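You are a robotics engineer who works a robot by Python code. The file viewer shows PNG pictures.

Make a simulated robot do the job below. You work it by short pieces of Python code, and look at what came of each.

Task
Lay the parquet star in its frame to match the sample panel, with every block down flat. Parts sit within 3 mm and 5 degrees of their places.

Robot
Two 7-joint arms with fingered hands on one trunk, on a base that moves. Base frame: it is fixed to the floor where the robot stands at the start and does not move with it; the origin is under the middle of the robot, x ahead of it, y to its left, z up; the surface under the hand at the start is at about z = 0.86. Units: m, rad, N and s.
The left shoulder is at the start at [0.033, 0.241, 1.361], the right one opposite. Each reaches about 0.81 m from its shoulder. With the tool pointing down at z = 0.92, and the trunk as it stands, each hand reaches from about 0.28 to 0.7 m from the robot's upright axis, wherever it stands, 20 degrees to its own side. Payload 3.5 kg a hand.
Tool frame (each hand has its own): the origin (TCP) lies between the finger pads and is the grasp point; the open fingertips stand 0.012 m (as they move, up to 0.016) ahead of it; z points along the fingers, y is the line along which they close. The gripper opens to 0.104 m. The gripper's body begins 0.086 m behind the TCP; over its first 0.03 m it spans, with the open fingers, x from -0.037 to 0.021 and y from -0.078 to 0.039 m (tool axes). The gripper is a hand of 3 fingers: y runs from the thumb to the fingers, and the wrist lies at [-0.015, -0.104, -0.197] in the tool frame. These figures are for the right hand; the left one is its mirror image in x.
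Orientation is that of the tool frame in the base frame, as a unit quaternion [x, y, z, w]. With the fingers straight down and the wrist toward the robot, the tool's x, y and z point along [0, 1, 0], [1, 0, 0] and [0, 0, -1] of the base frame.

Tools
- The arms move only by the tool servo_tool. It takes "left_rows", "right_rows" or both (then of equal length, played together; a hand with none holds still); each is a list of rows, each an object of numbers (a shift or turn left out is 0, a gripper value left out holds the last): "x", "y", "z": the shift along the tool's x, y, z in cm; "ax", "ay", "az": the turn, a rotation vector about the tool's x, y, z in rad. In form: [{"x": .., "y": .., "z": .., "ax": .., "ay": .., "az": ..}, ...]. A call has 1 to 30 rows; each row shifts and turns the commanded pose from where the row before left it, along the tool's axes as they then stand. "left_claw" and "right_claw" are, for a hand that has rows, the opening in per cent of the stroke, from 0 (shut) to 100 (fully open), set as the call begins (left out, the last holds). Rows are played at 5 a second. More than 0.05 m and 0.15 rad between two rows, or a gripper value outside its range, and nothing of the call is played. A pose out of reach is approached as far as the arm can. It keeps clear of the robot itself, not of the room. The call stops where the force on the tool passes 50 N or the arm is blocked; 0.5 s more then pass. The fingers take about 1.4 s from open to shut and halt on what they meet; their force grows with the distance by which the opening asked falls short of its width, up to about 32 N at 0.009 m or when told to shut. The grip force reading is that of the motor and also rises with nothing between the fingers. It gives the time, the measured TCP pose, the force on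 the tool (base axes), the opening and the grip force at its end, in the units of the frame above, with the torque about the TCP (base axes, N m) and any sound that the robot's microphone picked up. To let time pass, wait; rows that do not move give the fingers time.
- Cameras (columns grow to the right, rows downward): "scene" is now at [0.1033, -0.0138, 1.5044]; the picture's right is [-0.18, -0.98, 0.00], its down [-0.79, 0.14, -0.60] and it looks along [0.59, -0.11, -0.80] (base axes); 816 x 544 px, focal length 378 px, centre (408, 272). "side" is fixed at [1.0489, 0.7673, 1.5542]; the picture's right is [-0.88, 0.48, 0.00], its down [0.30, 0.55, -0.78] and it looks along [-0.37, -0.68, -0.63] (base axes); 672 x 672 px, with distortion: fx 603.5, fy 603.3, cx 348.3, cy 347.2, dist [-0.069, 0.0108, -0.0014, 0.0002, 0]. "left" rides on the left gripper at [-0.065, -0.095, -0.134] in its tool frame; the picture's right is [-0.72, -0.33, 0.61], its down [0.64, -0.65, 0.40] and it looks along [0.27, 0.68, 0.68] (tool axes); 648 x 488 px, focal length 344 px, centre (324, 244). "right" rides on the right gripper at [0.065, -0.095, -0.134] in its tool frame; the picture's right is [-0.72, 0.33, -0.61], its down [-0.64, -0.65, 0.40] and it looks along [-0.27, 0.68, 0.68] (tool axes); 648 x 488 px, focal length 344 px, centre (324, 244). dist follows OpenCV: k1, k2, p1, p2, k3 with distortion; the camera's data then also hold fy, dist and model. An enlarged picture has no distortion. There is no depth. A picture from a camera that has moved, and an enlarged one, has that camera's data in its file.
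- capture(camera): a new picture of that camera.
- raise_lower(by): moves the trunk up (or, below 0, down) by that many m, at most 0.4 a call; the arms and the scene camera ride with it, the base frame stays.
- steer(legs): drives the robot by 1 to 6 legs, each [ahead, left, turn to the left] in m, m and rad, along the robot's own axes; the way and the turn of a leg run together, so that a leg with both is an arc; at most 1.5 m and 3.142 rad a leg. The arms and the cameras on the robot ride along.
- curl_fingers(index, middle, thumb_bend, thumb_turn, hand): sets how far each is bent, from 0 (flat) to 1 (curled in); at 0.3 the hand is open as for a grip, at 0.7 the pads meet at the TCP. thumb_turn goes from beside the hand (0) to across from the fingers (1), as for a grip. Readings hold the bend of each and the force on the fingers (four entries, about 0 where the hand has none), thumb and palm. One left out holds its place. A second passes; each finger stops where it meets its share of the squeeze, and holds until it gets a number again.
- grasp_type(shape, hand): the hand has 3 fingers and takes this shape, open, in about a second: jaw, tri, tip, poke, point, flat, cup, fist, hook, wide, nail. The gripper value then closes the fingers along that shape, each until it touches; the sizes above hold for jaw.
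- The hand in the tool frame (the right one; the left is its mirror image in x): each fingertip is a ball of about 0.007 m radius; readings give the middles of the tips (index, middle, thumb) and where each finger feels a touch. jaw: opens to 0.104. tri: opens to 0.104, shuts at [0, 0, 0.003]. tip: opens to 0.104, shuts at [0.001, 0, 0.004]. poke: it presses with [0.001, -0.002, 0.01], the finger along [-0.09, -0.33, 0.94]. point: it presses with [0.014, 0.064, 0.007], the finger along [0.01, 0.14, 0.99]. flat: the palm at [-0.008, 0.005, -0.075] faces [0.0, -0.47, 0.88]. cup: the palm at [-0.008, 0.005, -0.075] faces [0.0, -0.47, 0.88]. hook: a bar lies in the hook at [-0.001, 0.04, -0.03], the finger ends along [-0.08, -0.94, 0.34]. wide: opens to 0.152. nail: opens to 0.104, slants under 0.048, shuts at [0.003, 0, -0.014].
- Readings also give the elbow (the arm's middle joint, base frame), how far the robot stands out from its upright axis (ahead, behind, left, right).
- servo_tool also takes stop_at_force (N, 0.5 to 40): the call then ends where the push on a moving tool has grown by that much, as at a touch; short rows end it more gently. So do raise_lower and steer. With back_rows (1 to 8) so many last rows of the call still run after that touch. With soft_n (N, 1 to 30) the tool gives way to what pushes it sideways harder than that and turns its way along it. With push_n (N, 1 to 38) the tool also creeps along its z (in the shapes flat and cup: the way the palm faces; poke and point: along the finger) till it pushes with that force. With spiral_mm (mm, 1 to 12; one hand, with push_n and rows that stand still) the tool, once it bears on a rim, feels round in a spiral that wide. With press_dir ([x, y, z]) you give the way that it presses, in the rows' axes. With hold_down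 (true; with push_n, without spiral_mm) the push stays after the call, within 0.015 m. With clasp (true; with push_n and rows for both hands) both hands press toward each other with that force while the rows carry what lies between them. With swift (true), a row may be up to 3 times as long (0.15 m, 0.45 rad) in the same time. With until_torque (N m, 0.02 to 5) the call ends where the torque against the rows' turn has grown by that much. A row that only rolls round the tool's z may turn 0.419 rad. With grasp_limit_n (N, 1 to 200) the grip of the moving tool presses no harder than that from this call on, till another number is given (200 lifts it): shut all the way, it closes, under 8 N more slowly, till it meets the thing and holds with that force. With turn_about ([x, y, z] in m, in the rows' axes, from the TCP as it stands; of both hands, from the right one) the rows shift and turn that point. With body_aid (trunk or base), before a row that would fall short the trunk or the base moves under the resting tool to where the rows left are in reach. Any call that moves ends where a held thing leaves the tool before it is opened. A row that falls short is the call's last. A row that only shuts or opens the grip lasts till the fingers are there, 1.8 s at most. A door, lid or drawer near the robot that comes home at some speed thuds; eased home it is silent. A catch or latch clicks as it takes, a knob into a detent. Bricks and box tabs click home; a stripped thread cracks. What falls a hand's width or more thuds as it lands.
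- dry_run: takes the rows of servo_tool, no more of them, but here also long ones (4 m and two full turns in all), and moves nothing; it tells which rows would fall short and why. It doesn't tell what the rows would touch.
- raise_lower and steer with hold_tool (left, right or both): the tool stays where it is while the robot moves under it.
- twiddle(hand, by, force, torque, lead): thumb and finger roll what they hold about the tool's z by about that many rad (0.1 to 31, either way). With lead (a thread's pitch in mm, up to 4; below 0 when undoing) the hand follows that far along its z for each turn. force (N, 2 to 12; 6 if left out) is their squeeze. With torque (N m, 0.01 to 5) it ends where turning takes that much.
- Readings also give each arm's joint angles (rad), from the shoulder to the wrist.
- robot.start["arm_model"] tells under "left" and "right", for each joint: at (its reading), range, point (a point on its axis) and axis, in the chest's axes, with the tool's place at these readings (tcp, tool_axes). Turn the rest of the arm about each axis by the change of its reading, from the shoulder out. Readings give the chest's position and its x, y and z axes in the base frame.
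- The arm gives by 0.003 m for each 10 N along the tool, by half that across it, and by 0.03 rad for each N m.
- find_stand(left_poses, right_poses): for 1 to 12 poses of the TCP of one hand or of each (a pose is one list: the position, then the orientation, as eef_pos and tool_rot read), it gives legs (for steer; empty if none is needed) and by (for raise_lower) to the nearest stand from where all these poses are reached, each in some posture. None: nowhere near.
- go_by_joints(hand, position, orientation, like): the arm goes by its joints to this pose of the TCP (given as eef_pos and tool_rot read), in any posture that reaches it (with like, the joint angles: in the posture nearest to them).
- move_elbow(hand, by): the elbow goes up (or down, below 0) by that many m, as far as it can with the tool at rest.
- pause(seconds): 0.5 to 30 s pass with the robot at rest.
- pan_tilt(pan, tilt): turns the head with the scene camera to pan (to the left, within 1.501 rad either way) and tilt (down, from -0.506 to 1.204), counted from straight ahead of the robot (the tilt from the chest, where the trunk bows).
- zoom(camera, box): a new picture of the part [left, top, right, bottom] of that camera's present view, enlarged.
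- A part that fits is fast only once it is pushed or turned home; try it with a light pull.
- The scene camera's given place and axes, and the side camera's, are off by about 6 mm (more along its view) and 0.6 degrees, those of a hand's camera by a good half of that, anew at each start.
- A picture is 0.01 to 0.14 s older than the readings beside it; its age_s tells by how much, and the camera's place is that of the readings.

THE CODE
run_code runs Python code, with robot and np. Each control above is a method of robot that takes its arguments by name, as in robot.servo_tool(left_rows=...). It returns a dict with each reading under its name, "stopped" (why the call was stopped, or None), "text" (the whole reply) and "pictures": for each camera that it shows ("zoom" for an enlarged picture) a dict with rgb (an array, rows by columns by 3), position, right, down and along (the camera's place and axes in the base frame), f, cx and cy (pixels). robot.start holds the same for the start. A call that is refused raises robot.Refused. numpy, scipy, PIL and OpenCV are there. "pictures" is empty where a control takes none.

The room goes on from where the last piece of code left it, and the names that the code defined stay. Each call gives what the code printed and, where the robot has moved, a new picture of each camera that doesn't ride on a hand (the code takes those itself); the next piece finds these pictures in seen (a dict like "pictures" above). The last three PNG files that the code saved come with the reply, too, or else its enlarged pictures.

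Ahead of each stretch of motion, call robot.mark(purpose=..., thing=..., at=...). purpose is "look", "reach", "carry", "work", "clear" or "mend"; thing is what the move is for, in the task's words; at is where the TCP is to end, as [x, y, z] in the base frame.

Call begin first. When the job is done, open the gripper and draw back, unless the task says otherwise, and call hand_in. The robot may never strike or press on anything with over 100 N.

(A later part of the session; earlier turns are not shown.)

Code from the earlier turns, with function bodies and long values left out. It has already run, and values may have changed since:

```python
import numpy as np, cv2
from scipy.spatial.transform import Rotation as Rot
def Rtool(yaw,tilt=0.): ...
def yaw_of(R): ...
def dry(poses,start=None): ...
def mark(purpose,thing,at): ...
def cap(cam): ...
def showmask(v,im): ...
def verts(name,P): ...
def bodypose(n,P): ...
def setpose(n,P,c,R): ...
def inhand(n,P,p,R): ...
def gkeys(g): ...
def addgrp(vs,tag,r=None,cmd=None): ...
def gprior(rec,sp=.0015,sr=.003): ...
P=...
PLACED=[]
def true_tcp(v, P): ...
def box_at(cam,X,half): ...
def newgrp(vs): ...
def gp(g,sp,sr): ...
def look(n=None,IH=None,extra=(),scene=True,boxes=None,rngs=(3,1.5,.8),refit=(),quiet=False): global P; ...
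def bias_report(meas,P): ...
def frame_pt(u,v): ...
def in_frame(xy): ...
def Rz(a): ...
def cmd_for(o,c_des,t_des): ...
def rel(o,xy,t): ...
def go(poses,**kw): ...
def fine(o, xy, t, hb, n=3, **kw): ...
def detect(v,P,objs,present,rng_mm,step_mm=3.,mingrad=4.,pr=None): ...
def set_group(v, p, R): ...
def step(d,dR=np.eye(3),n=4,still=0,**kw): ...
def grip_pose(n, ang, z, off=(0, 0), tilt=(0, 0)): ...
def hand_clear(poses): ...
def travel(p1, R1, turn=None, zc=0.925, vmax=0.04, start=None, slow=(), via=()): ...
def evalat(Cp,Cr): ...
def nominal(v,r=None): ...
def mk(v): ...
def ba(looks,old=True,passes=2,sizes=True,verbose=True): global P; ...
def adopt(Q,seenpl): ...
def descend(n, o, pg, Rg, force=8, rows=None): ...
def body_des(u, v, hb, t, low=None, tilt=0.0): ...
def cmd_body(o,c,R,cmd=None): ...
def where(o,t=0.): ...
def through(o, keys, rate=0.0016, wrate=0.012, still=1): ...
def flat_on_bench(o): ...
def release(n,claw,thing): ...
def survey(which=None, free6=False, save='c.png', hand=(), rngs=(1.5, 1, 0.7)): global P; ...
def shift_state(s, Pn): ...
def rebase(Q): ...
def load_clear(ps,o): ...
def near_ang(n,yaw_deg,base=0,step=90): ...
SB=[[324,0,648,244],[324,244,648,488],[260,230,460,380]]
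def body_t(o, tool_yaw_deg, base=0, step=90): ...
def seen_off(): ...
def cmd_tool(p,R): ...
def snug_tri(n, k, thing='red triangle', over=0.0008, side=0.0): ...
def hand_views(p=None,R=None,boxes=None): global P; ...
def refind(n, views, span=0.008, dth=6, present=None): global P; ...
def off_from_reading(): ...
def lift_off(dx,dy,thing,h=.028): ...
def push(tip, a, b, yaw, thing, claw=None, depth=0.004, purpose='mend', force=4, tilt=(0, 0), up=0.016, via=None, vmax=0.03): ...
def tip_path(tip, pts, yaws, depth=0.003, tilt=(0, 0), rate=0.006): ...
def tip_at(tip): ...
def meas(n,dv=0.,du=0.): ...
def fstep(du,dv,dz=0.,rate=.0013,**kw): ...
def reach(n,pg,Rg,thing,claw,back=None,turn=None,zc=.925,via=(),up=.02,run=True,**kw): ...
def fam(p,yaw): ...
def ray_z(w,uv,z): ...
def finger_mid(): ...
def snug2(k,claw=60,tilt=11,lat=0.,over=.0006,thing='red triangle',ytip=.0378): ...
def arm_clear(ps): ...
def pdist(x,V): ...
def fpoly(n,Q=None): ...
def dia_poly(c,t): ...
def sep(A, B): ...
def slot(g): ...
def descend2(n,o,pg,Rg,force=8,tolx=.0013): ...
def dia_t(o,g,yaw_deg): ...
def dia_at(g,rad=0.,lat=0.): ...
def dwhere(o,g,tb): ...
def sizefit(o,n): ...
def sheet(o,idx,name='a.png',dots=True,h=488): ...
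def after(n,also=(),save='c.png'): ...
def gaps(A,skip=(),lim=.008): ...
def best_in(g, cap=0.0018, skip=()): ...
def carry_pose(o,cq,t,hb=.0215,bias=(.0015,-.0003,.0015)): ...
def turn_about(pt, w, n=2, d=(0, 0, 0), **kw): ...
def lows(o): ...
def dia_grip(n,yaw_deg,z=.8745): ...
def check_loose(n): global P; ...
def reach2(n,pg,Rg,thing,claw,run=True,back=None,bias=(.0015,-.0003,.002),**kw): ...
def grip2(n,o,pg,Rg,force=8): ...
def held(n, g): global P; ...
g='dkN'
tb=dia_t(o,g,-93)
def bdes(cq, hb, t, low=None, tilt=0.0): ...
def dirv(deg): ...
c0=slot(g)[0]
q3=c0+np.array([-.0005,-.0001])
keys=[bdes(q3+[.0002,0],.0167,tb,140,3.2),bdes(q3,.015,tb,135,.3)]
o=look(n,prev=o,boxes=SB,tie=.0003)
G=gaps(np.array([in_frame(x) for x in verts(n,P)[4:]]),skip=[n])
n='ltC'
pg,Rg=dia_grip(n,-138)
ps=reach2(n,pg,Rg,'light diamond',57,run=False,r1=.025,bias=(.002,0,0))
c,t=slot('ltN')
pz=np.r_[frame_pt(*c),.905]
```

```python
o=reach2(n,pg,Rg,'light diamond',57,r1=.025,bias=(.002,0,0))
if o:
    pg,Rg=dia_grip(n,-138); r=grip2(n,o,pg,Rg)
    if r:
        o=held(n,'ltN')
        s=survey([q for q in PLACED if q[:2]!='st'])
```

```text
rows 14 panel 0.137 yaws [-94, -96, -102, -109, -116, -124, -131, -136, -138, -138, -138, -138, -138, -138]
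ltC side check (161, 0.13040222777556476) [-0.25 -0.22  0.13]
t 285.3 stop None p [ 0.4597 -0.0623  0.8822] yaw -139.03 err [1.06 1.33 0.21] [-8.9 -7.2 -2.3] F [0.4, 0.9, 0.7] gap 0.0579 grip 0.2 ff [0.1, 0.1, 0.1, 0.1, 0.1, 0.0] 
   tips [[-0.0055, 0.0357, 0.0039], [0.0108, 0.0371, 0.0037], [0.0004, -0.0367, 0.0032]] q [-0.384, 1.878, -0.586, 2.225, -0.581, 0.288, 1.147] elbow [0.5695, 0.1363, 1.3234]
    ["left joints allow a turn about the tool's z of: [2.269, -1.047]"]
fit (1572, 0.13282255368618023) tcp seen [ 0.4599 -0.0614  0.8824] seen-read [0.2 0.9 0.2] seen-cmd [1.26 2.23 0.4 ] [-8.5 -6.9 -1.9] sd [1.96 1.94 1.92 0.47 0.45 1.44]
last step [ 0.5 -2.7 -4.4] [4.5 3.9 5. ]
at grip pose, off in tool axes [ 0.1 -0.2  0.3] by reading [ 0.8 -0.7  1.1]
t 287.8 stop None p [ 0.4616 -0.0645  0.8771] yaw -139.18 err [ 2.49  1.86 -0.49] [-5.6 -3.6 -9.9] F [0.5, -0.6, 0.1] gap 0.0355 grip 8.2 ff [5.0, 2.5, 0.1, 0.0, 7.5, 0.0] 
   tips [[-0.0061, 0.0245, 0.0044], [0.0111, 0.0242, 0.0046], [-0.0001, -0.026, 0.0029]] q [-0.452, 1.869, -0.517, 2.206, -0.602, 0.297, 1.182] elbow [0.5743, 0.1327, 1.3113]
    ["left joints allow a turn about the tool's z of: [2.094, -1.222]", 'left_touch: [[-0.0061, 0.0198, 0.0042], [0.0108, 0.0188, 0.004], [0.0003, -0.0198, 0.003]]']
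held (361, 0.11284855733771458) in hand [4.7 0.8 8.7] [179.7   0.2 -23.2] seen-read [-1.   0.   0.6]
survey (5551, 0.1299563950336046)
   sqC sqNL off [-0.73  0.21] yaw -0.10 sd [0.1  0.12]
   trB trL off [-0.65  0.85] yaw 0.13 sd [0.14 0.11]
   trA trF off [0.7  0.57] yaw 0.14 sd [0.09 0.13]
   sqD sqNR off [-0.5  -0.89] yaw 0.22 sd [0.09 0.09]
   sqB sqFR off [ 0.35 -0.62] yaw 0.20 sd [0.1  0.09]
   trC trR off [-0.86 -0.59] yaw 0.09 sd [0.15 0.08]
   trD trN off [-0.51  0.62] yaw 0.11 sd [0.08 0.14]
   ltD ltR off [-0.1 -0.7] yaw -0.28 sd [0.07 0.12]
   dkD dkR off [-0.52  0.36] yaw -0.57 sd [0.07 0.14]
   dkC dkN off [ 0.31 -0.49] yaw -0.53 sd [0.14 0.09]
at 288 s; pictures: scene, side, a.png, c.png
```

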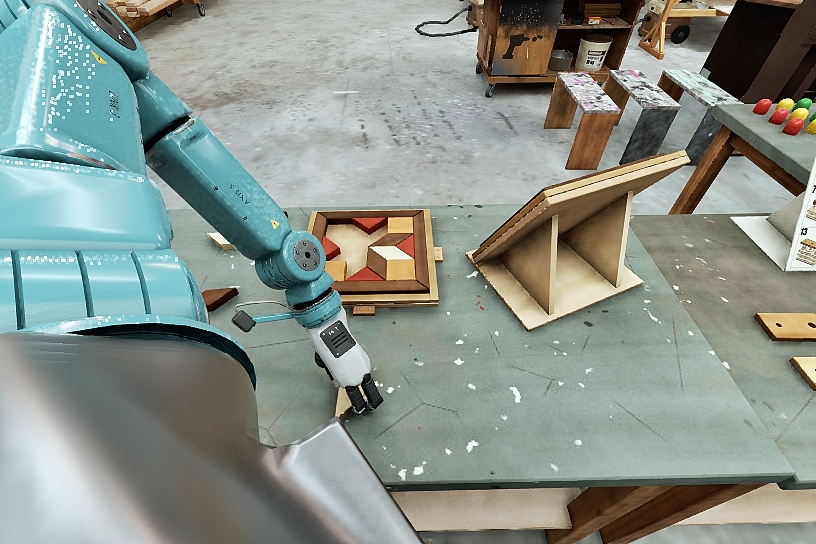

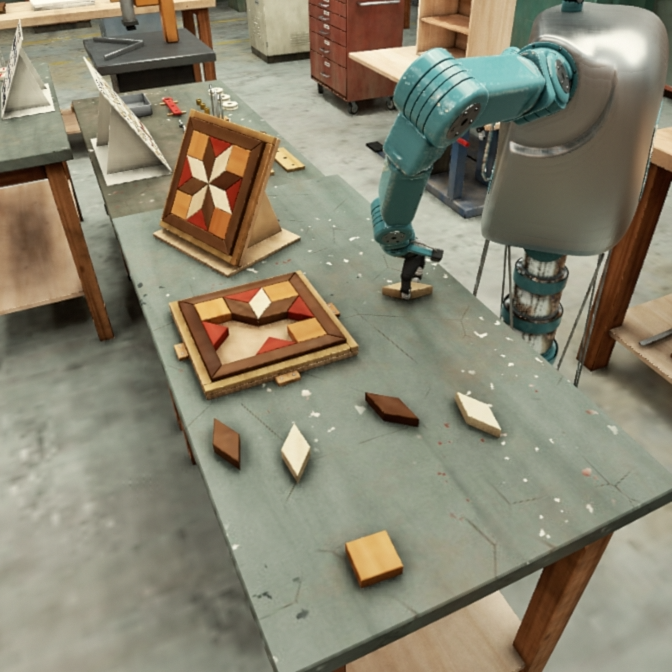

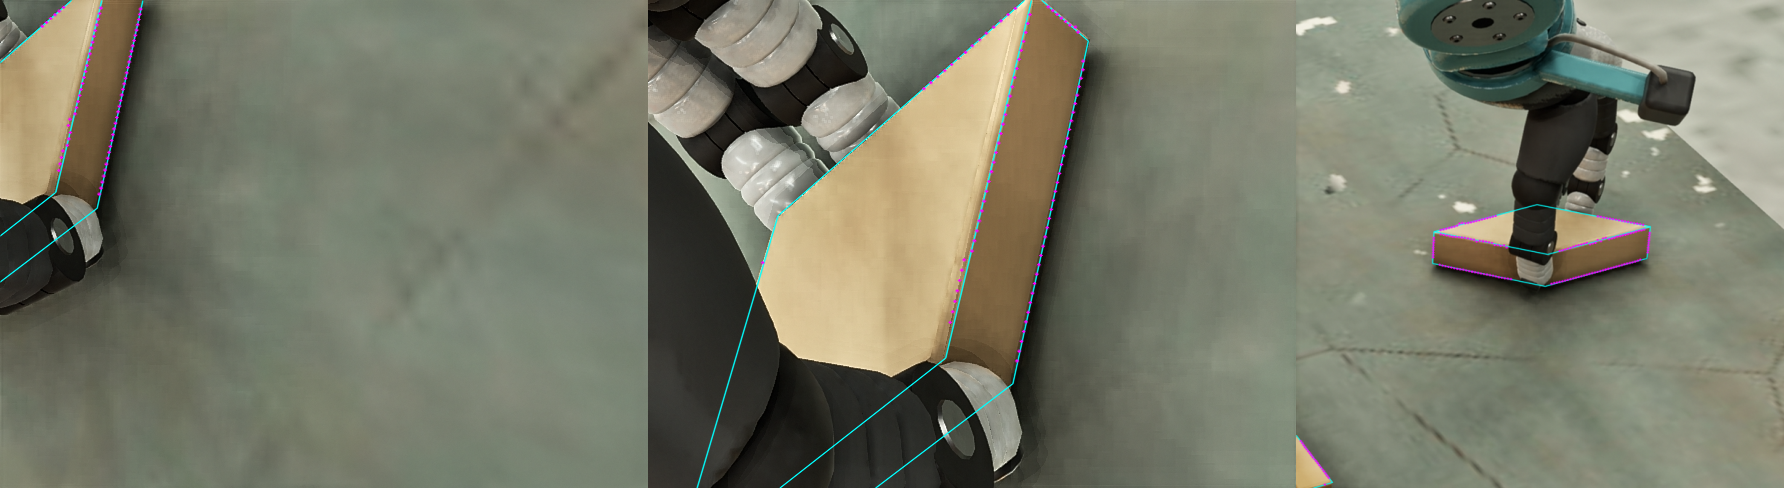

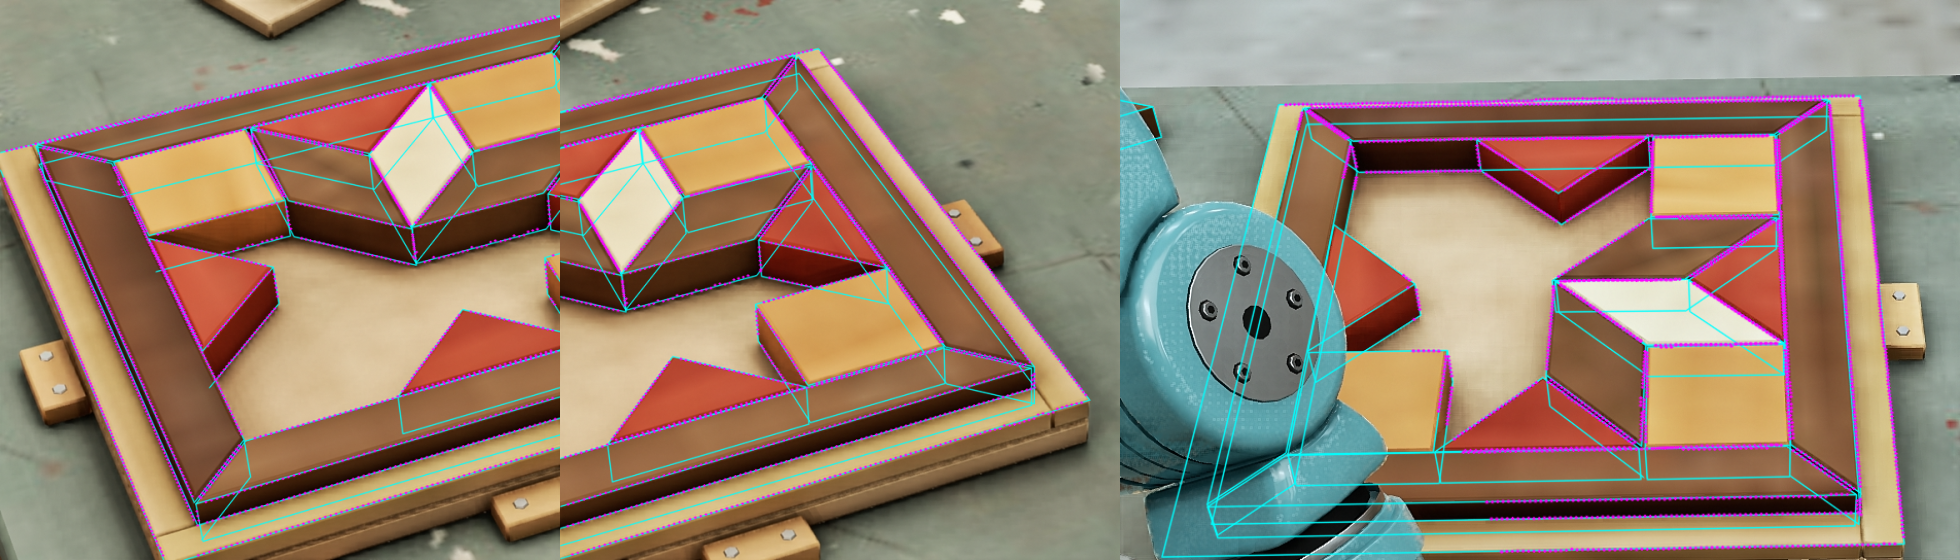

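```python
src='''
def carry_to(o,des,bias=(.0018,.0008,.0015),rb=(.007,.005,.002)):
    c,R=des; dR=R@o['Rb'].T; pd=c+dR@(o['p']-o['c'])
    return pd-np.array(bias),Rot.from_rotvec(rb).as_matrix()@dR@o['R']
def gapsat(g,du,dv,dt=0.):
    c,t=slot(g); print((du,dv),gaps(dia_poly(c+np.array([du,dv])/1000,t+np.radians(dt)),lim=.004))
'''
open('lib39.py','w').write(src); exec(src)
g='ltN'; tb=dia_t(o,g,-138); c0=slot(g)[0]
for a in((0,0),(0,.5),(-.4,.5),(2.5,-1),(1,.5)): gapsat(g,*a)
q1=c0+[.0025,-.001]
p1,R1=carry_to(o,bdes(q1,.0222,tb,90,4)); print(p1,np.degrees(yaw_of(R1)))
ps=travel(p1,R1,zc=.922)
mark('carry','light diamond',p1+[0,0,-.007])
r=go(ps)
o=look(n,IH=o['IH'],boxes=SB,rngs=(3,1.5,.8),tie=.0007); dwhere(o,g,tb)
sheet(o,[2,3,4],'a.png',h=600)
```

```text
(0, 0) {'stN': (1.38, -180), 'sqNL': (0.63, 90), 'trN': (0.45, -135), 'ltR': (1.63, -90), 'dkR': (0.79, -1), 'dkN': (0.91, -90)}
(0, 0.5) {'stN': (1.38, -180), 'sqNL': (0.13, 90), 'trN': (0.8, -135), 'ltR': (2.13, -90), 'dkR': (0.8, -1), 'dkN': (1.41, -90)}
(-0.4, 0.5) {'stN': (0.98, -180), 'sqNL': (0.13, 90), 'trN': (0.52, -135), 'ltR': (2.14, -45), 'dkR': (1.2, -1), 'dkN': (1.41, -90)}
(2.5, -1) {'sqNL': (1.63, 90), 'trN': (1.51, -135), 'ltR': (0.63, -90), 'dkR': (-0.72, -90), 'dkN': (-0.07, -91)}
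(1, 0.5) {'stN': (2.38, -180), 'sqNL': (0.13, 90), 'trN': (1.51, -135), 'ltR': (2.13, -90), 'dkR': (0.78, -90), 'dkN': (1.41, -91)}
[ 0.72477396 -0.06718802  0.91004696] -138.7227717433326
t 290.4 stop None p [ 0.7271 -0.0661  0.9122] yaw -139.13 err [2.33 1.09 2.15] [-6.4 -7.6 -6.8] F [0.3, 0.0, -0.9] gap 0.0353 grip 8.1 ff [4.9, 2.8, 0.0, 0.0, 7.7, 0.0] 
   tips [[-0.0061, 0.0245, 0.0044], [0.0111, 0.0243, 0.0043], [-0.0001, -0.026, 0.0029]] q [0.449, 1.196, -0.356, 0.97, -1.218, 1.609, 1.182] elbow [0.565, 0.1154, 1.162]
    ["left joints allow a turn about the tool's z of: [4.712, -0.524]", 'left_touch: [[-0.0052, 0.0195, 0.0035], [0.0112, 0.0188, 0.0035], [-0.0001, -0.0204, 0.0032]]']
fit (3111, 0.14846171814608322) tcp seen [ 0.7269 -0.0668  0.9122] seen-read [-0.2 -0.7 -0. ] seen-cmd [2.13 0.43 2.13] [-7.  -6.1 -4. ] sd [1.27 1.66 1.12 0.29 0.28 0.18]
  held [ 0.7304 -0.0705  0.9054] yaw -27.06 tilt -2.33 1.15 in hand [ 4.77 -0.51  7.01] sd [0.13 0.17 0.16 5.26 5.24 5.12] {'left': (169, 0.17), 'side': (149, 0.2), 'scene': (71, 0.2)}
  off u,v [ 3.7  -0.12] rad -3.46 lat -1.30 yaw -1.45 bottom (out,side,in,side) [24.5 25.4 24.5 23.5] nails over tops [ 9.6 10.4  7.1] gaps {'sqNL': (-0.34, 90), 'trN': (2.87, -136), 'ltR': (0.4, -91), 'dkR': (-0.96, -91), 'dkN': (0.18, -91)}
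at 290 s; pictures: scene, side, a.png
```

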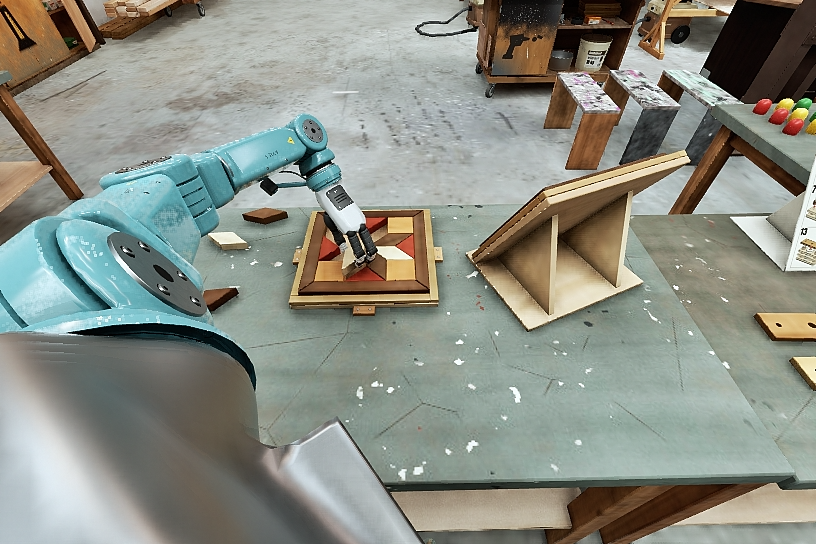

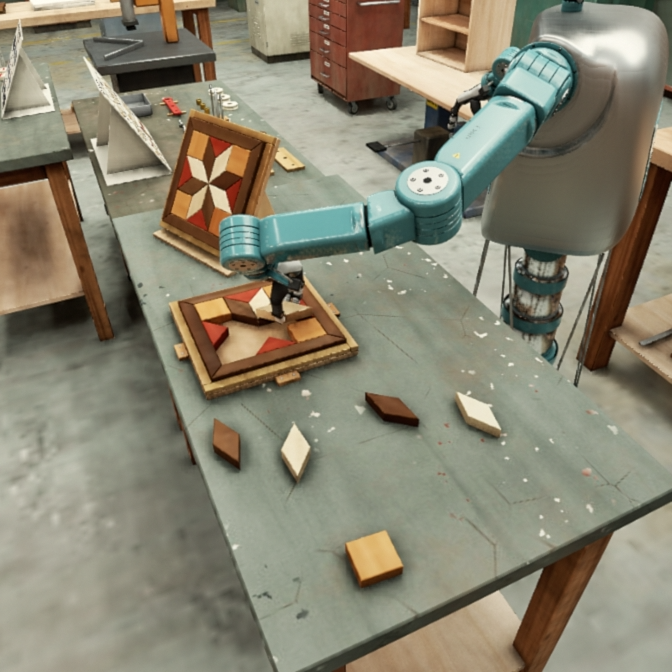

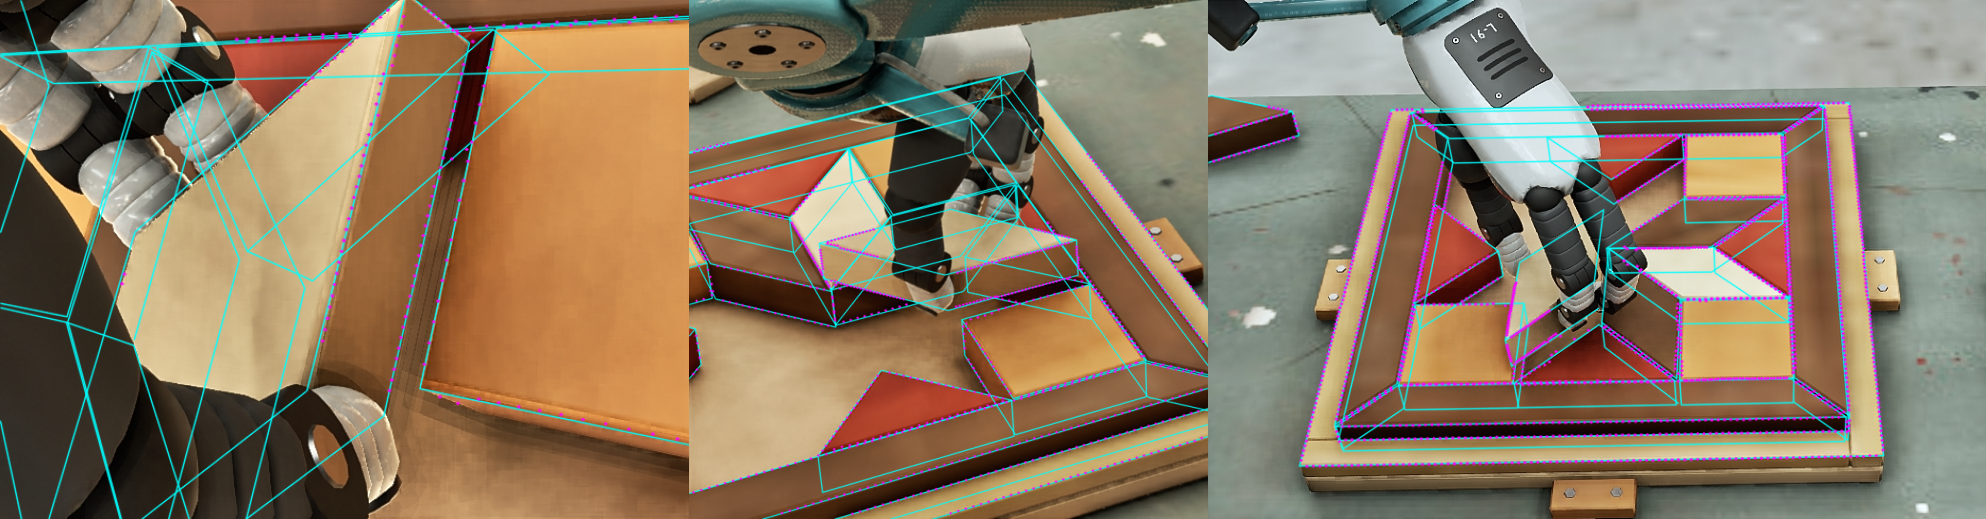

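```python
keys=[bdes(c0+[.0022,-.001],.0205,tb,90,4),bdes(c0+[.002,-.001],.0175,tb,90,4),bdes(c0+[.0006,.0005],.0174,tb,90,4)]
ps=through(o,keys,rate=.0012,wrate=.02); print(len(ps))
r=go(ps,stop_at_force=4)
o=look(n,prev=o,boxes=SB,tie=.0003); dwhere(o,g,tb)
sheet(o,[2,3,4],'b.png',h=600)
```

```text
10
t 292.6 stop None p [ 0.7241 -0.0651  0.9037] yaw -137.44 err [2.73 0.94 0.89] [-6.3 -7.3 -1.5] F [0.3, 0.3, -0.5] gap 0.0353 grip 7.8 ff [4.9, 2.9, 0.1, 0.1, 7.7, 0.0] 
   tips [[-0.0061, 0.0245, 0.0044], [0.0111, 0.0243, 0.0043], [-0.0001, -0.026, 0.0029]] q [0.351, 1.215, -0.319, 1.012, -1.162, 1.534, 1.171] elbow [0.5598, 0.1259, 1.162]
    ["left joints allow a turn about the tool's z of: [6.109, -1.222]", 'left_touch: [[-0.0065, 0.0186, 0.0039], [0.0107, 0.0189, 0.0037], [0.0005, -0.0186, 0.0034]]']
fit (2850, 0.14591844569265183) tcp seen [ 0.7239 -0.0661  0.9031] seen-read [-0.2 -1.  -0.6] seen-cmd [ 2.53 -0.02  0.31] [-6.6 -6.7 -0.7] sd [1.28 1.65 1.16 0.28 0.27 0.16]
  held [ 0.7278 -0.0695  0.8963] yaw -25.26 tilt -3.95 -0.00 in hand [ 4.61 -0.88  7.1 ] sd [0.12 0.15 0.15 4.61 5.39 4.56] {'left': (106, 0.09), 'side': (108, 0.25), 'scene': (53, 0.14)}
  off u,v [1.23 0.47] rad -0.96 lat -0.90 yaw 0.36 bottom (out,side,in,side) [14.  16.8 17.  14.2] nails over tops [ 0.6  1.9 -2.1] gaps {'stN': (2.49, -180), 'sqNL': (0.17, 90), 'trN': (1.42, -135), 'ltR': (2.44, -90), 'dkR': (1.1, -90), 'dkN': (1.38, -91)}
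at 293 s; pictures: scene, side, b.png
```

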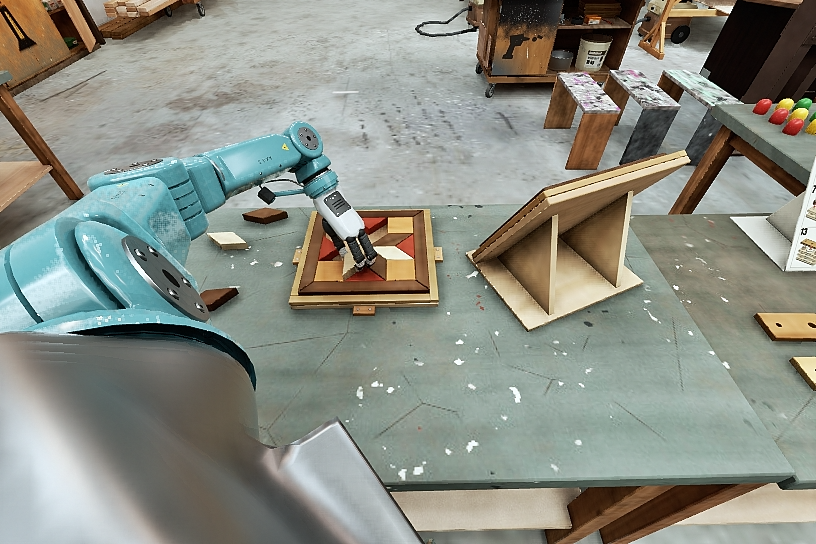

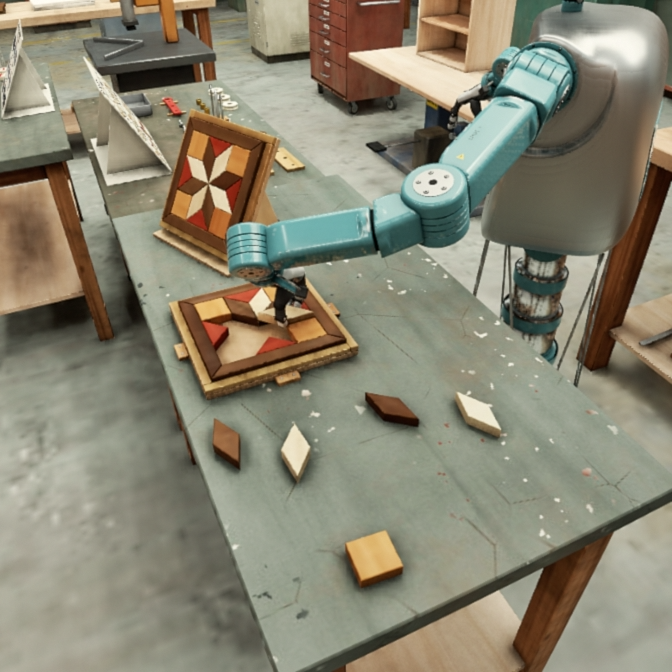

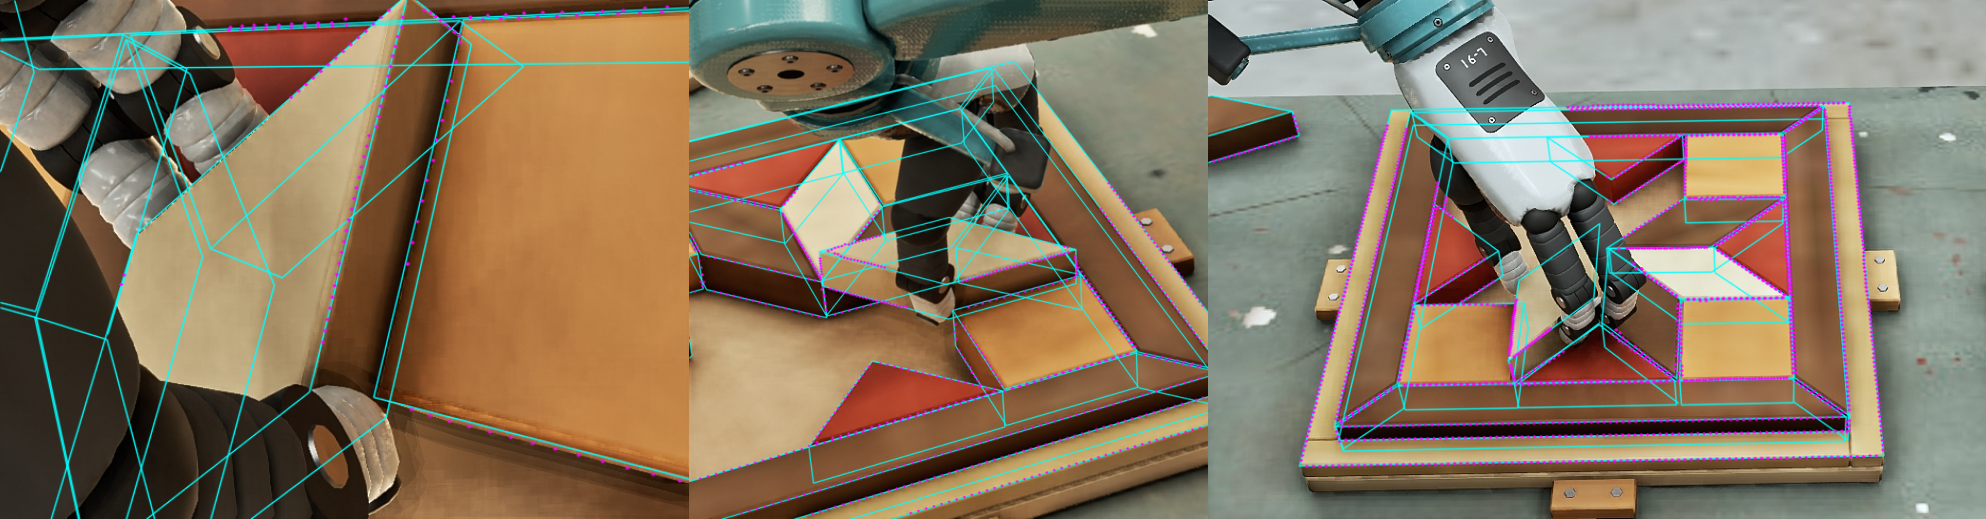

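```python
keys=[bdes(c0+[-.0007,.0004],.0159,tb,90,.5)]
ps=through(o,keys,rate=.001,wrate=.016); print(len(ps))
r=go(ps,stop_at_force=4)
o=look(n,prev=o,boxes=SB,tie=.0003); dwhere(o,g,tb)
sheet(o,[2,3,4],'b.png',h=600)
```

```text
5
t 293.8 stop None p [ 0.7204 -0.0643  0.9049] yaw -137.66 err [0.93 2.63 1.45] [-8.4 -4.7 -0.8] F [1.6, -0.7, -0.5] gap 0.0351 grip 8.0 ff [4.7, 2.9, 0.0, 0.0, 8.1, 0.0] 
   tips [[-0.0053, 0.0228, 0.0037], [0.0111, 0.0243, 0.0043], [-0.0001, -0.026, 0.0029]] q [0.389, 1.216, -0.353, 1.037, -1.208, 1.548, 1.229] elbow [0.5637, 0.1243, 1.1606]
    ["left joints allow a turn about the tool's z of: [4.712, -1.222]", 'left_touch: [[-0.0056, 0.0193, 0.004], [0.0113, 0.0189, 0.0044], [0.0003, -0.021, 0.0026]]']
fit (2884, 0.13513230138843116) tcp seen [ 0.7211 -0.0663  0.9042] seen-read [ 0.7 -2.  -0.7] seen-cmd [1.61 0.62 0.74] [-10.   -4.4  -1.5] sd [1.34 1.7  1.18 0.29 0.28 0.16]
  held [ 0.7252 -0.0693  0.8972] yaw -25.79 tilt -1.37 -0.66 in hand [ 4.75 -1.13  7.13] sd [0.12 0.15 0.14 4.54 5.43 4.32] {'left': (108, 0.13), 'side': (121, 0.25), 'scene': (51, 0.11)}
  off u,v [-1.29  0.91] rad 1.53 lat -0.34 yaw -0.18 bottom (out,side,in,side) [15.2 16.7 17.4 16. ] nails over tops [ 1.   1.6 -0.1] gaps {'stN': (0.17, -180), 'sqNL': (-0.3, 90), 'trN': (0.15, -135), 'ltR': (3.0, -45), 'dkR': (2.15, -1), 'dkN': (1.84, -90)}
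at 294 s; pictures: scene, side, b.png
```

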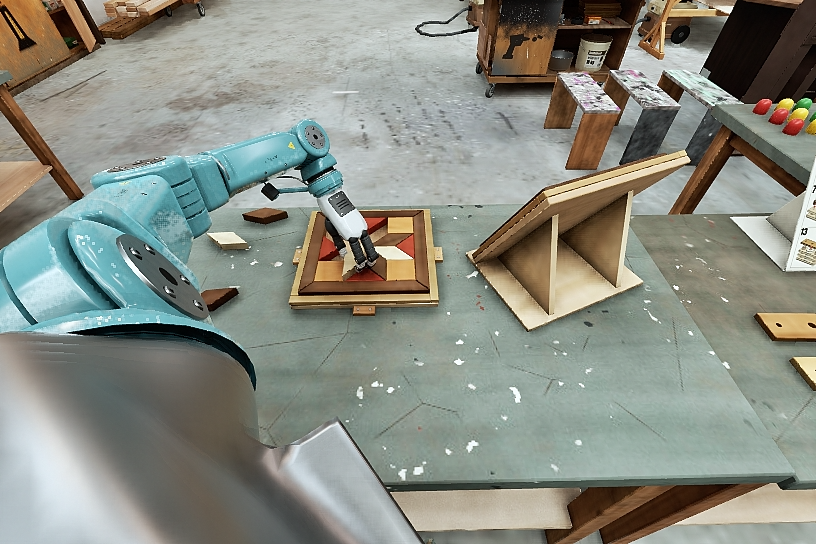

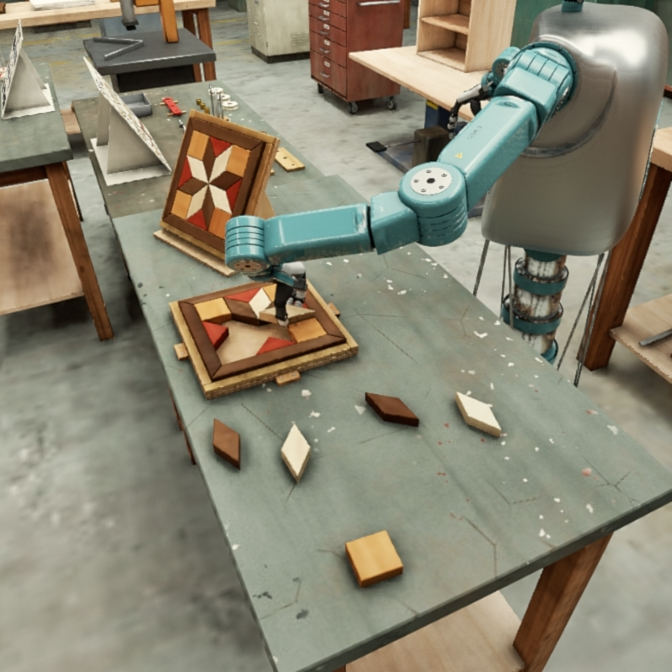

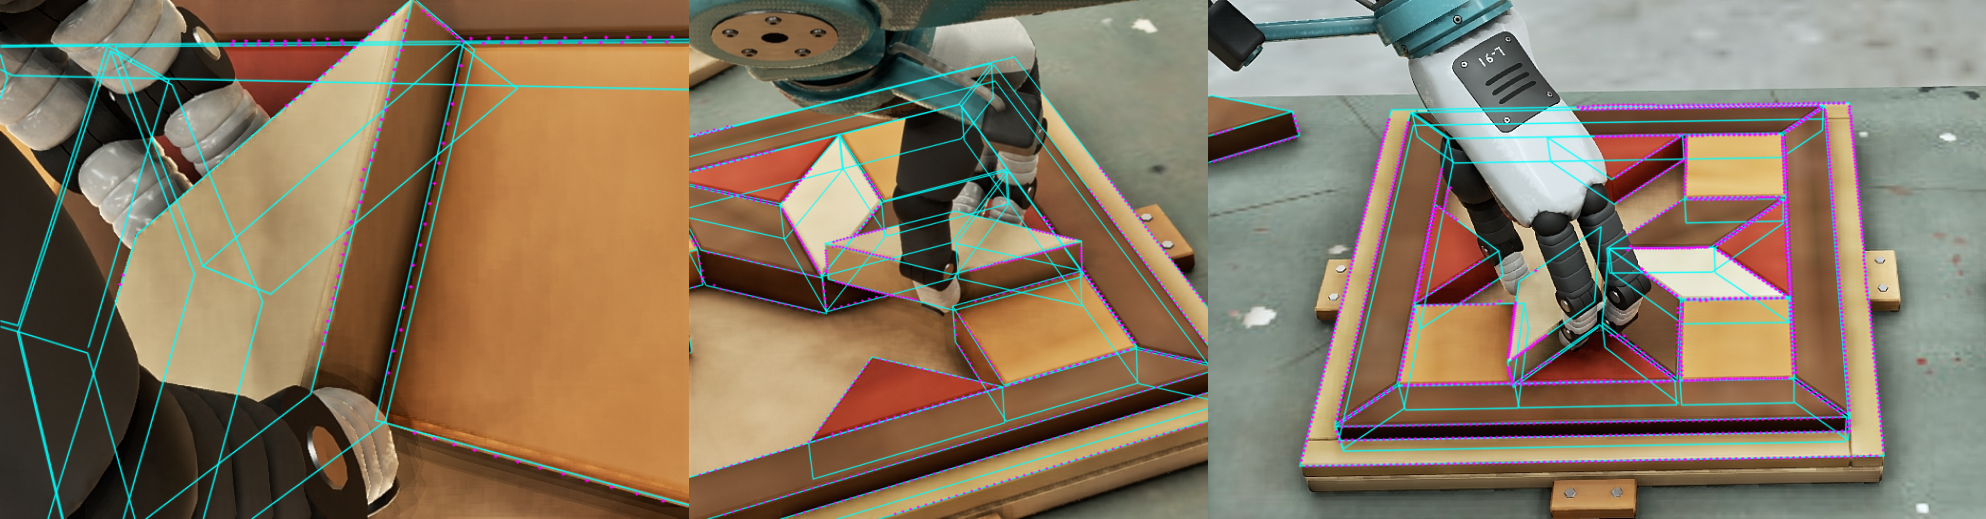

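```python
release(n,47,'light diamond')
s=after(n,['trD','sqC','dkC','dkD','ltD'])
```

```text
released: gap 0.0478 ff [0.0, 0.0, 0.0, 0.0, 0.0, 0.0] []
refound ltC 209 [-48.53  20.19] -22.59
survey (5809, 0.1275886986420662)
   ltC ltN off [-0.78  0.47] yaw -0.26 sd [0.12 0.09]
   trD trN off [-0.44  1.11] yaw 0.44 sd [0.1  0.17]
   sqC sqNL off [-0.8   0.64] yaw 0.11 sd [0.07 0.08]
   dkC dkN off [ 0.46 -0.55] yaw -0.37 sd [0.21 0.17]
   dkD dkR off [-0.54  0.36] yaw -0.55 sd [0.07 0.15]
   ltD ltR off [-0.09 -0.67] yaw -0.31 sd [0.09 0.15]
gaps {'stN': (0.69, -180), 'sqNL': (0.37, 90), 'trN': (-0.32, -135), 'ltR': (2.31, -45), 'dkR': (1.63, -1), 'dkN': (1.5, -90)}
at 295 s; pictures: scene, side, c.png
```

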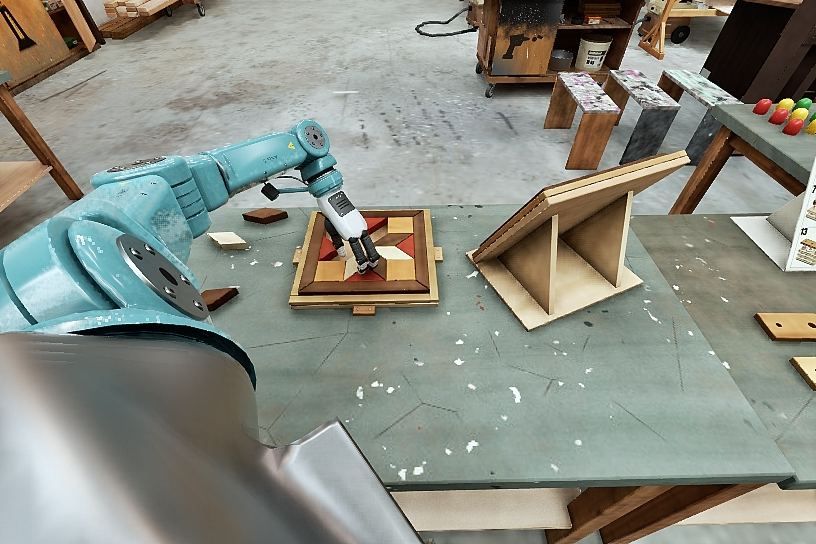

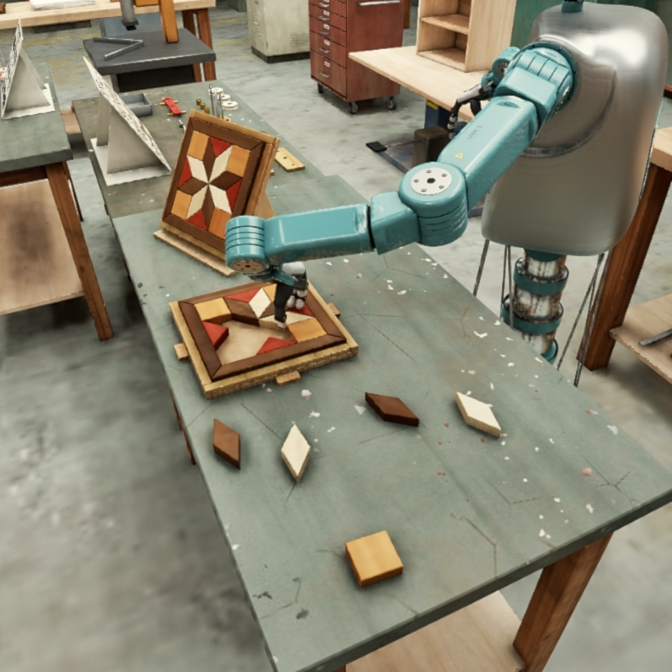

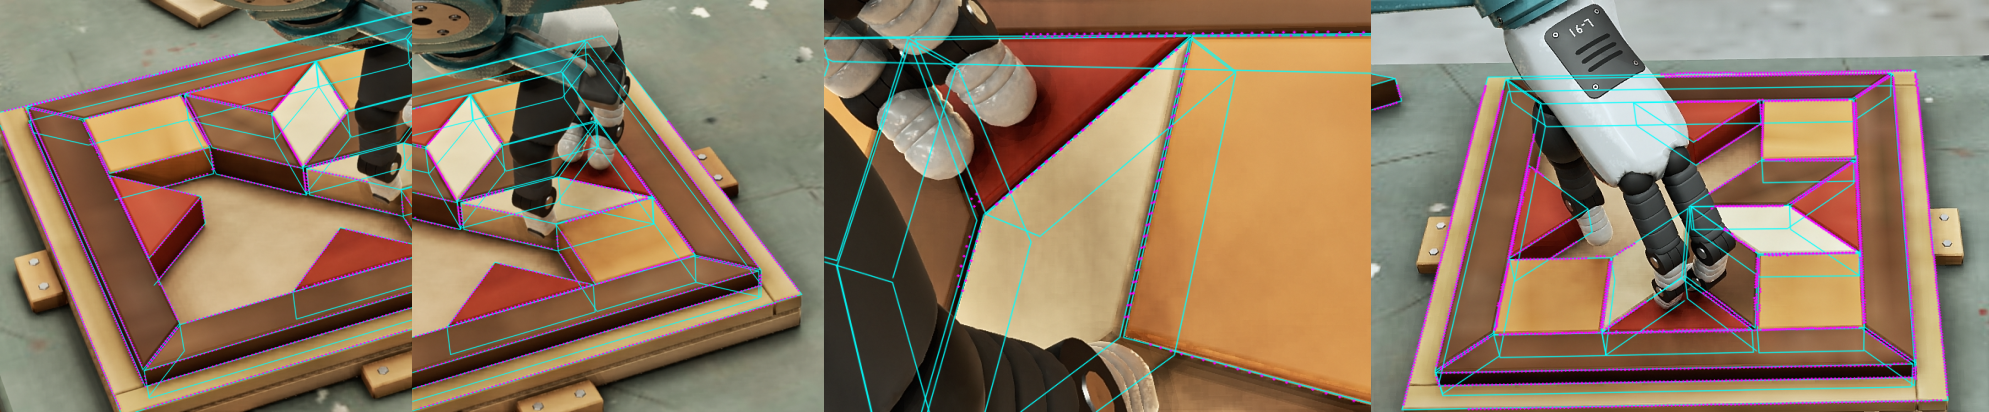

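```python
n='ltB'; pg,Rg=dia_grip(n,-16); print(pg,np.degrees(yaw_of(Rg)))
ps=reach2(n,pg,Rg,'light diamond',57,run=False,r1=.025,bias=(.001,0,0))
fam(pg,-16)
c,t=slot('ltF'); pz=np.r_[frame_pt(*c),.905]; fam(pz,42)
ps2=travel(pz,Rtool(np.radians(42)),start=ps[-1]); print(arm_clear(ps2))
print(dry(ps[::2]+ps2))
```

```text
[0.55525411 0.27287638 0.87799472] -16.945695882035267
rows 23 panel 0.195 yaws [-137, -133, -126, -118, -111, -103, -95, -88, -80, -73, -65, -58, -50, -42, -35, -27, -20, -17, -17, -17, -17, -17, -17]
every row is in reach
left fingertips at the last pose, as now bent (base frame): [[0.586, 0.26, 0.875], [0.591, 0.276, 0.875], [0.527, 0.284, 0.876]] [(197, 2.5), (218, 3.1), (249, 3.1), (274, 2.9), (297, 2.6), (317, 2.5), (337, 2.5), (356, 2.4), (375, 2.5), (393, 2.4), (412, 2.5), (431, 2.5), (451, 2.4), (472, 2.5), (495, 2.6), (520, 2.5), (541, 2.3), (545, 2.2), (545, 2.2), (545, 2.2), (545, 2.2), (545, 2.2), (545, 2.2)]
[0.555 0.273 0.878] -16 D 0.390
   q [ 0.23  0.31  2.22  1.87  0.37 -1.98 -1.38] jm 0.02 tor 0.092 ben 0.047 pan 0.402 E [0.406 0.058 0.982]
   q [ 0.06  0.2   2.1   1.87  0.59 -1.88 -1.17] jm 0.13 tor 0.077 ben 0.036 pan 0.436 E [0.355 0.078 0.971]
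   q [-0.12  0.1   1.96  1.87  0.78 -1.74 -1.  ] jm 0.26 tor 0.064 ben 0.047 pan 0.460 E [0.305 0.106 0.973]
   q [-0.32  0.04  1.81  1.87  0.94 -1.58 -0.86] jm 0.43 tor 0.056 ben 0.081 pan 0.486 E [0.262 0.138 0.988]
   q [-0.52  0.01  1.65  1.87  1.07 -1.39 -0.74] jm 0.41 tor 0.051 ben 0.110 pan 0.510 E [0.226 0.173 1.015]
   q [-0.72  0.01  1.49  1.87  1.19 -1.2  -0.65] jm 0.41 tor 0.051 ben 0.130 pan 0.532 E [0.202 0.208 1.052]
   q [-0.92  0.04  1.33  1.87  1.3  -0.99 -0.57] jm 0.23 tor 0.057 ben 0.140 pan 0.550 E [0.19  0.241 1.096]
   q [-1.11  0.1   1.18  1.87  1.41 -0.78 -0.51] jm 0.04 tor 0.067 ben 0.140 pan 0.563 E [0.192 0.27  1.144]
[ 0.82  -0.115  0.905] 42 D 0.497
   q [ 1.06 -0.06  1.25  1.3  -1.31 -1.11  0.66] jm 0.34 tor 0.059 ben 0.165 pan 0.076 E [ 0.453 -0.192  1.1  ]
   q [ 0.88  0.03  0.96  1.3  -1.06 -1.31  0.75] jm 0.43 tor 0.064 ben 0.128 pan 0.076 E [ 0.456 -0.155  1.063]
   q [ 0.73  0.17  0.69  1.3  -0.81 -1.49  0.88] jm 0.52 tor 0.076 ben 0.105 pan 0.076 E [ 0.467 -0.109  1.04 ]
   q [ 0.62  0.34  0.43  1.3  -0.54 -1.62  1.05] jm 0.38 tor 0.094 ben 0.099 pan 0.076 E [ 0.486 -0.06   1.034]
   q [ 0.56  0.53  0.18  1.3  -0.25 -1.71  1.25] jm 0.30 tor 0.115 ben 0.110 pan 0.076 E [ 0.51  -0.014  1.045]
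   q [ 0.55  0.73 -0.1   1.3   0.06 -1.73  1.47] jm 0.28 tor 0.136 ben 0.137 pan 0.076 E [0.536 0.023 1.072]
   q [ 0.63  0.93 -0.45  1.3   0.36 -1.68  1.69] jm 0.32 tor 0.153 ben 0.167 pan 0.076 E [0.561 0.047 1.112]
   q [ 0.87  1.09 -0.94  1.3   0.64 -1.58  1.88] jm 0.43 tor 0.164 ben 0.167 pan 0.076 E [0.582 0.055 1.159]
   q [ 1.31  1.14 -1.62  1.3   0.91 -1.43  2.03] jm 0.58 tor 0.167 ben 0.167 pan 0.076 E [0.596 0.046 1.209]
   q [ 1.73  1.07 -2.28  1.3   1.15 -1.24  2.15] jm 0.28 tor 0.163 ben 0.167 pan 0.076 E [0.602 0.021 1.255]
[(545, 2.2), (544, 2.3), (533, 2.3), (493, 1.9), (448, 1.7), (403, 1.5), (357, 1.5), (311, 1.6), (266, 1.9), (222, 2.3), (178, 2.9), (136, 3.2), (97, 3.1), (97, 3.0), (82, 3.1), (78, 3.1), (77, 3.1), (76, 3.1)]
left hand would fall short: row 21, 22, 23, 24, 25, 26, 27, 28, 29, 30 (row 21: joint 2, 5 at its end (1 is at the shoulder); short by 0.012 m and 0.035 rad; another posture of the arm reaches the last pose; with body_aid the robot looks for a place from which the rows are in reach)
left fingertips at the last pose, as now bent (base frame): [[0.849, -0.098, 0.904], [0.837, -0.085, 0.903], [0.798, -0.136, 0.905]]
at 295 s; pictures: scene, side
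```

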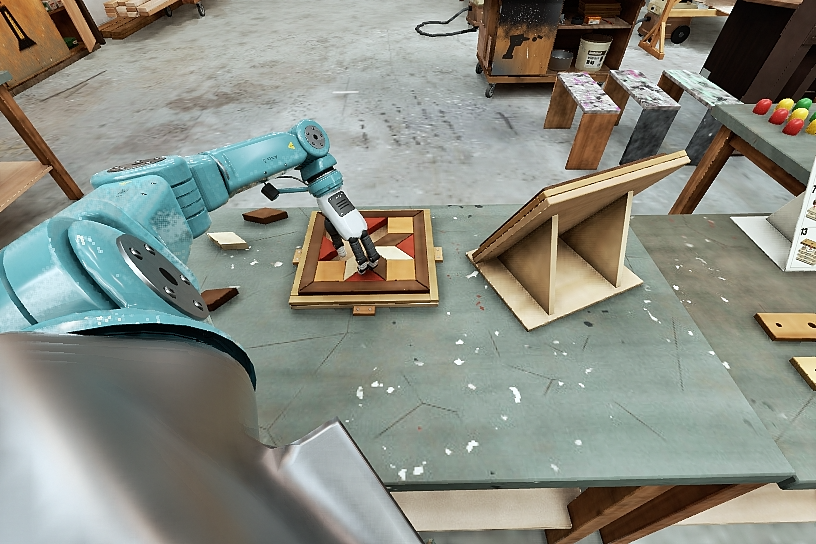

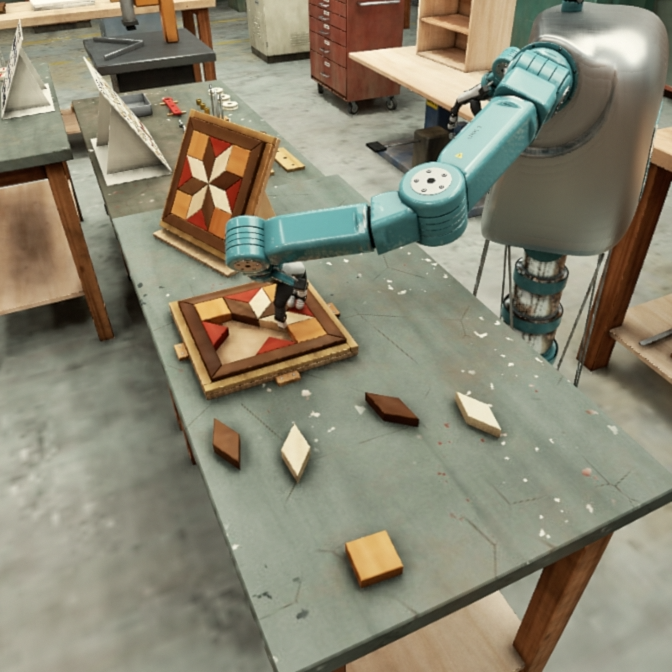

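```python
def sub(ps,k): return [ps[i] for i in np.unique(np.round(np.linspace(0,len(ps)-1,k)).astype(int))]
def test(ps,tail):
    a=sub(ps,16); b=sub(tail,14); t=dry(a+b); return t.split('\n')[0][:150]
c,t=slot('ltF'); pF=np.r_[frame_pt(*c),.905]; c,t=slot('dkL'); pL=np.r_[frame_pt(*c),.905]
for name,(n_,yw,pz,yz) in dict(ltB=('ltB',-16,pF,42),dkB=('dkB',47,pL,42)).items():
    pg_,Rg_=dia_grip(n_,yw)
    for via,r1 in(([],.025),([],.15),([],.28),([(.68,-.07,.93)],.2),([(.62,-.05,.93)],.15),([(.76,-.05,.93)],.25),([(.74,.1,.93)],.1),([(.58,.0,.93)],.03)):
        ps=travel(pg_,Rg_,via=via,r1=r1,turn=yw+138); tail=travel(pz,Rtool(np.radians(yz)),start=ps[-1])
        print(name,via,r1,len(ps),test(ps,tail))
```

```text
ltB [] 0.025 21 left hand would fall short: row 23, 24, 25, 26, 27, 28, 29, 30 (row 23: joint 2, 5 at its end (1 is at the shoulder); short by 0.01 m and 0.035 rad; a
ltB [] 0.15 24 left hand would fall short: row 22, 23, 24, 25, 26, 27, 28, 29, 30 (row 22: joint 5, 7 at its end (1 is at the shoulder); short by 0.041 m and 0.105 r
ltB [] 0.28 24 left hand would fall short: row 22, 23, 24, 25, 26, 27, 28, 29, 30 (row 22: joint 5, 7 at its end (1 is at the shoulder); short by 0.041 m and 0.105 r
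ltB [(0.68, -0.07, 0.93)] 0.2 24 left hand would fall short: row 22, 23, 24, 25, 26, 27, 28, 29, 30 (row 22: joint 5, 7 at its end (1 is at the shoulder); short by 0.041 m and 0.105 r
ltB [(0.62, -0.05, 0.93)] 0.15 24 left hand would fall short: row 22, 23, 24, 25, 26, 27, 28, 29, 30 (row 22: joint 5, 7 at its end (1 is at the shoulder); short by 0.041 m and 0.105 r
ltB [(0.76, -0.05, 0.93)] 0.25 24 left hand would fall short: row 23, 24, 25, 26, 27, 28, 29, 30 (row 23: joint 2, 5 at its end (1 is at the shoulder); short by 0.01 m and 0.035 rad; a
ltB [(0.74, 0.1, 0.93)] 0.1 23 left hand would fall short: row 23, 24, 25, 26, 27, 28, 29, 30 (row 23: joint 2, 5 at its end (1 is at the shoulder); short by 0.011 m and 0.035 rad; 
ltB [(0.58, 0.0, 0.93)] 0.03 22 left hand would fall short: row 23, 24, 25, 26, 27, 28, 29, 30 (row 23: joint 2, 5 at its end (1 is at the shoulder); short by 0.011 m and 0.035 rad; 
dkB [] 0.025 30 every row is in reach
dkB [] 0.15 32 every row is in reach
dkB [] 0.28 32 every row is in reach
dkB [(0.68, -0.07, 0.93)] 0.2 32 every row is in reach
dkB [(0.62, -0.05, 0.93)] 0.15 32 every row is in reach
dkB [(0.76, -0.05, 0.93)] 0.25 32 every row is in reach
dkB [(0.74, 0.1, 0.93)] 0.1 31 every row is in reach
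dkB [(0.58, 0.0, 0.93)] 0.03 30 every row is in reach
at 295 s; pictures: scene, side
```

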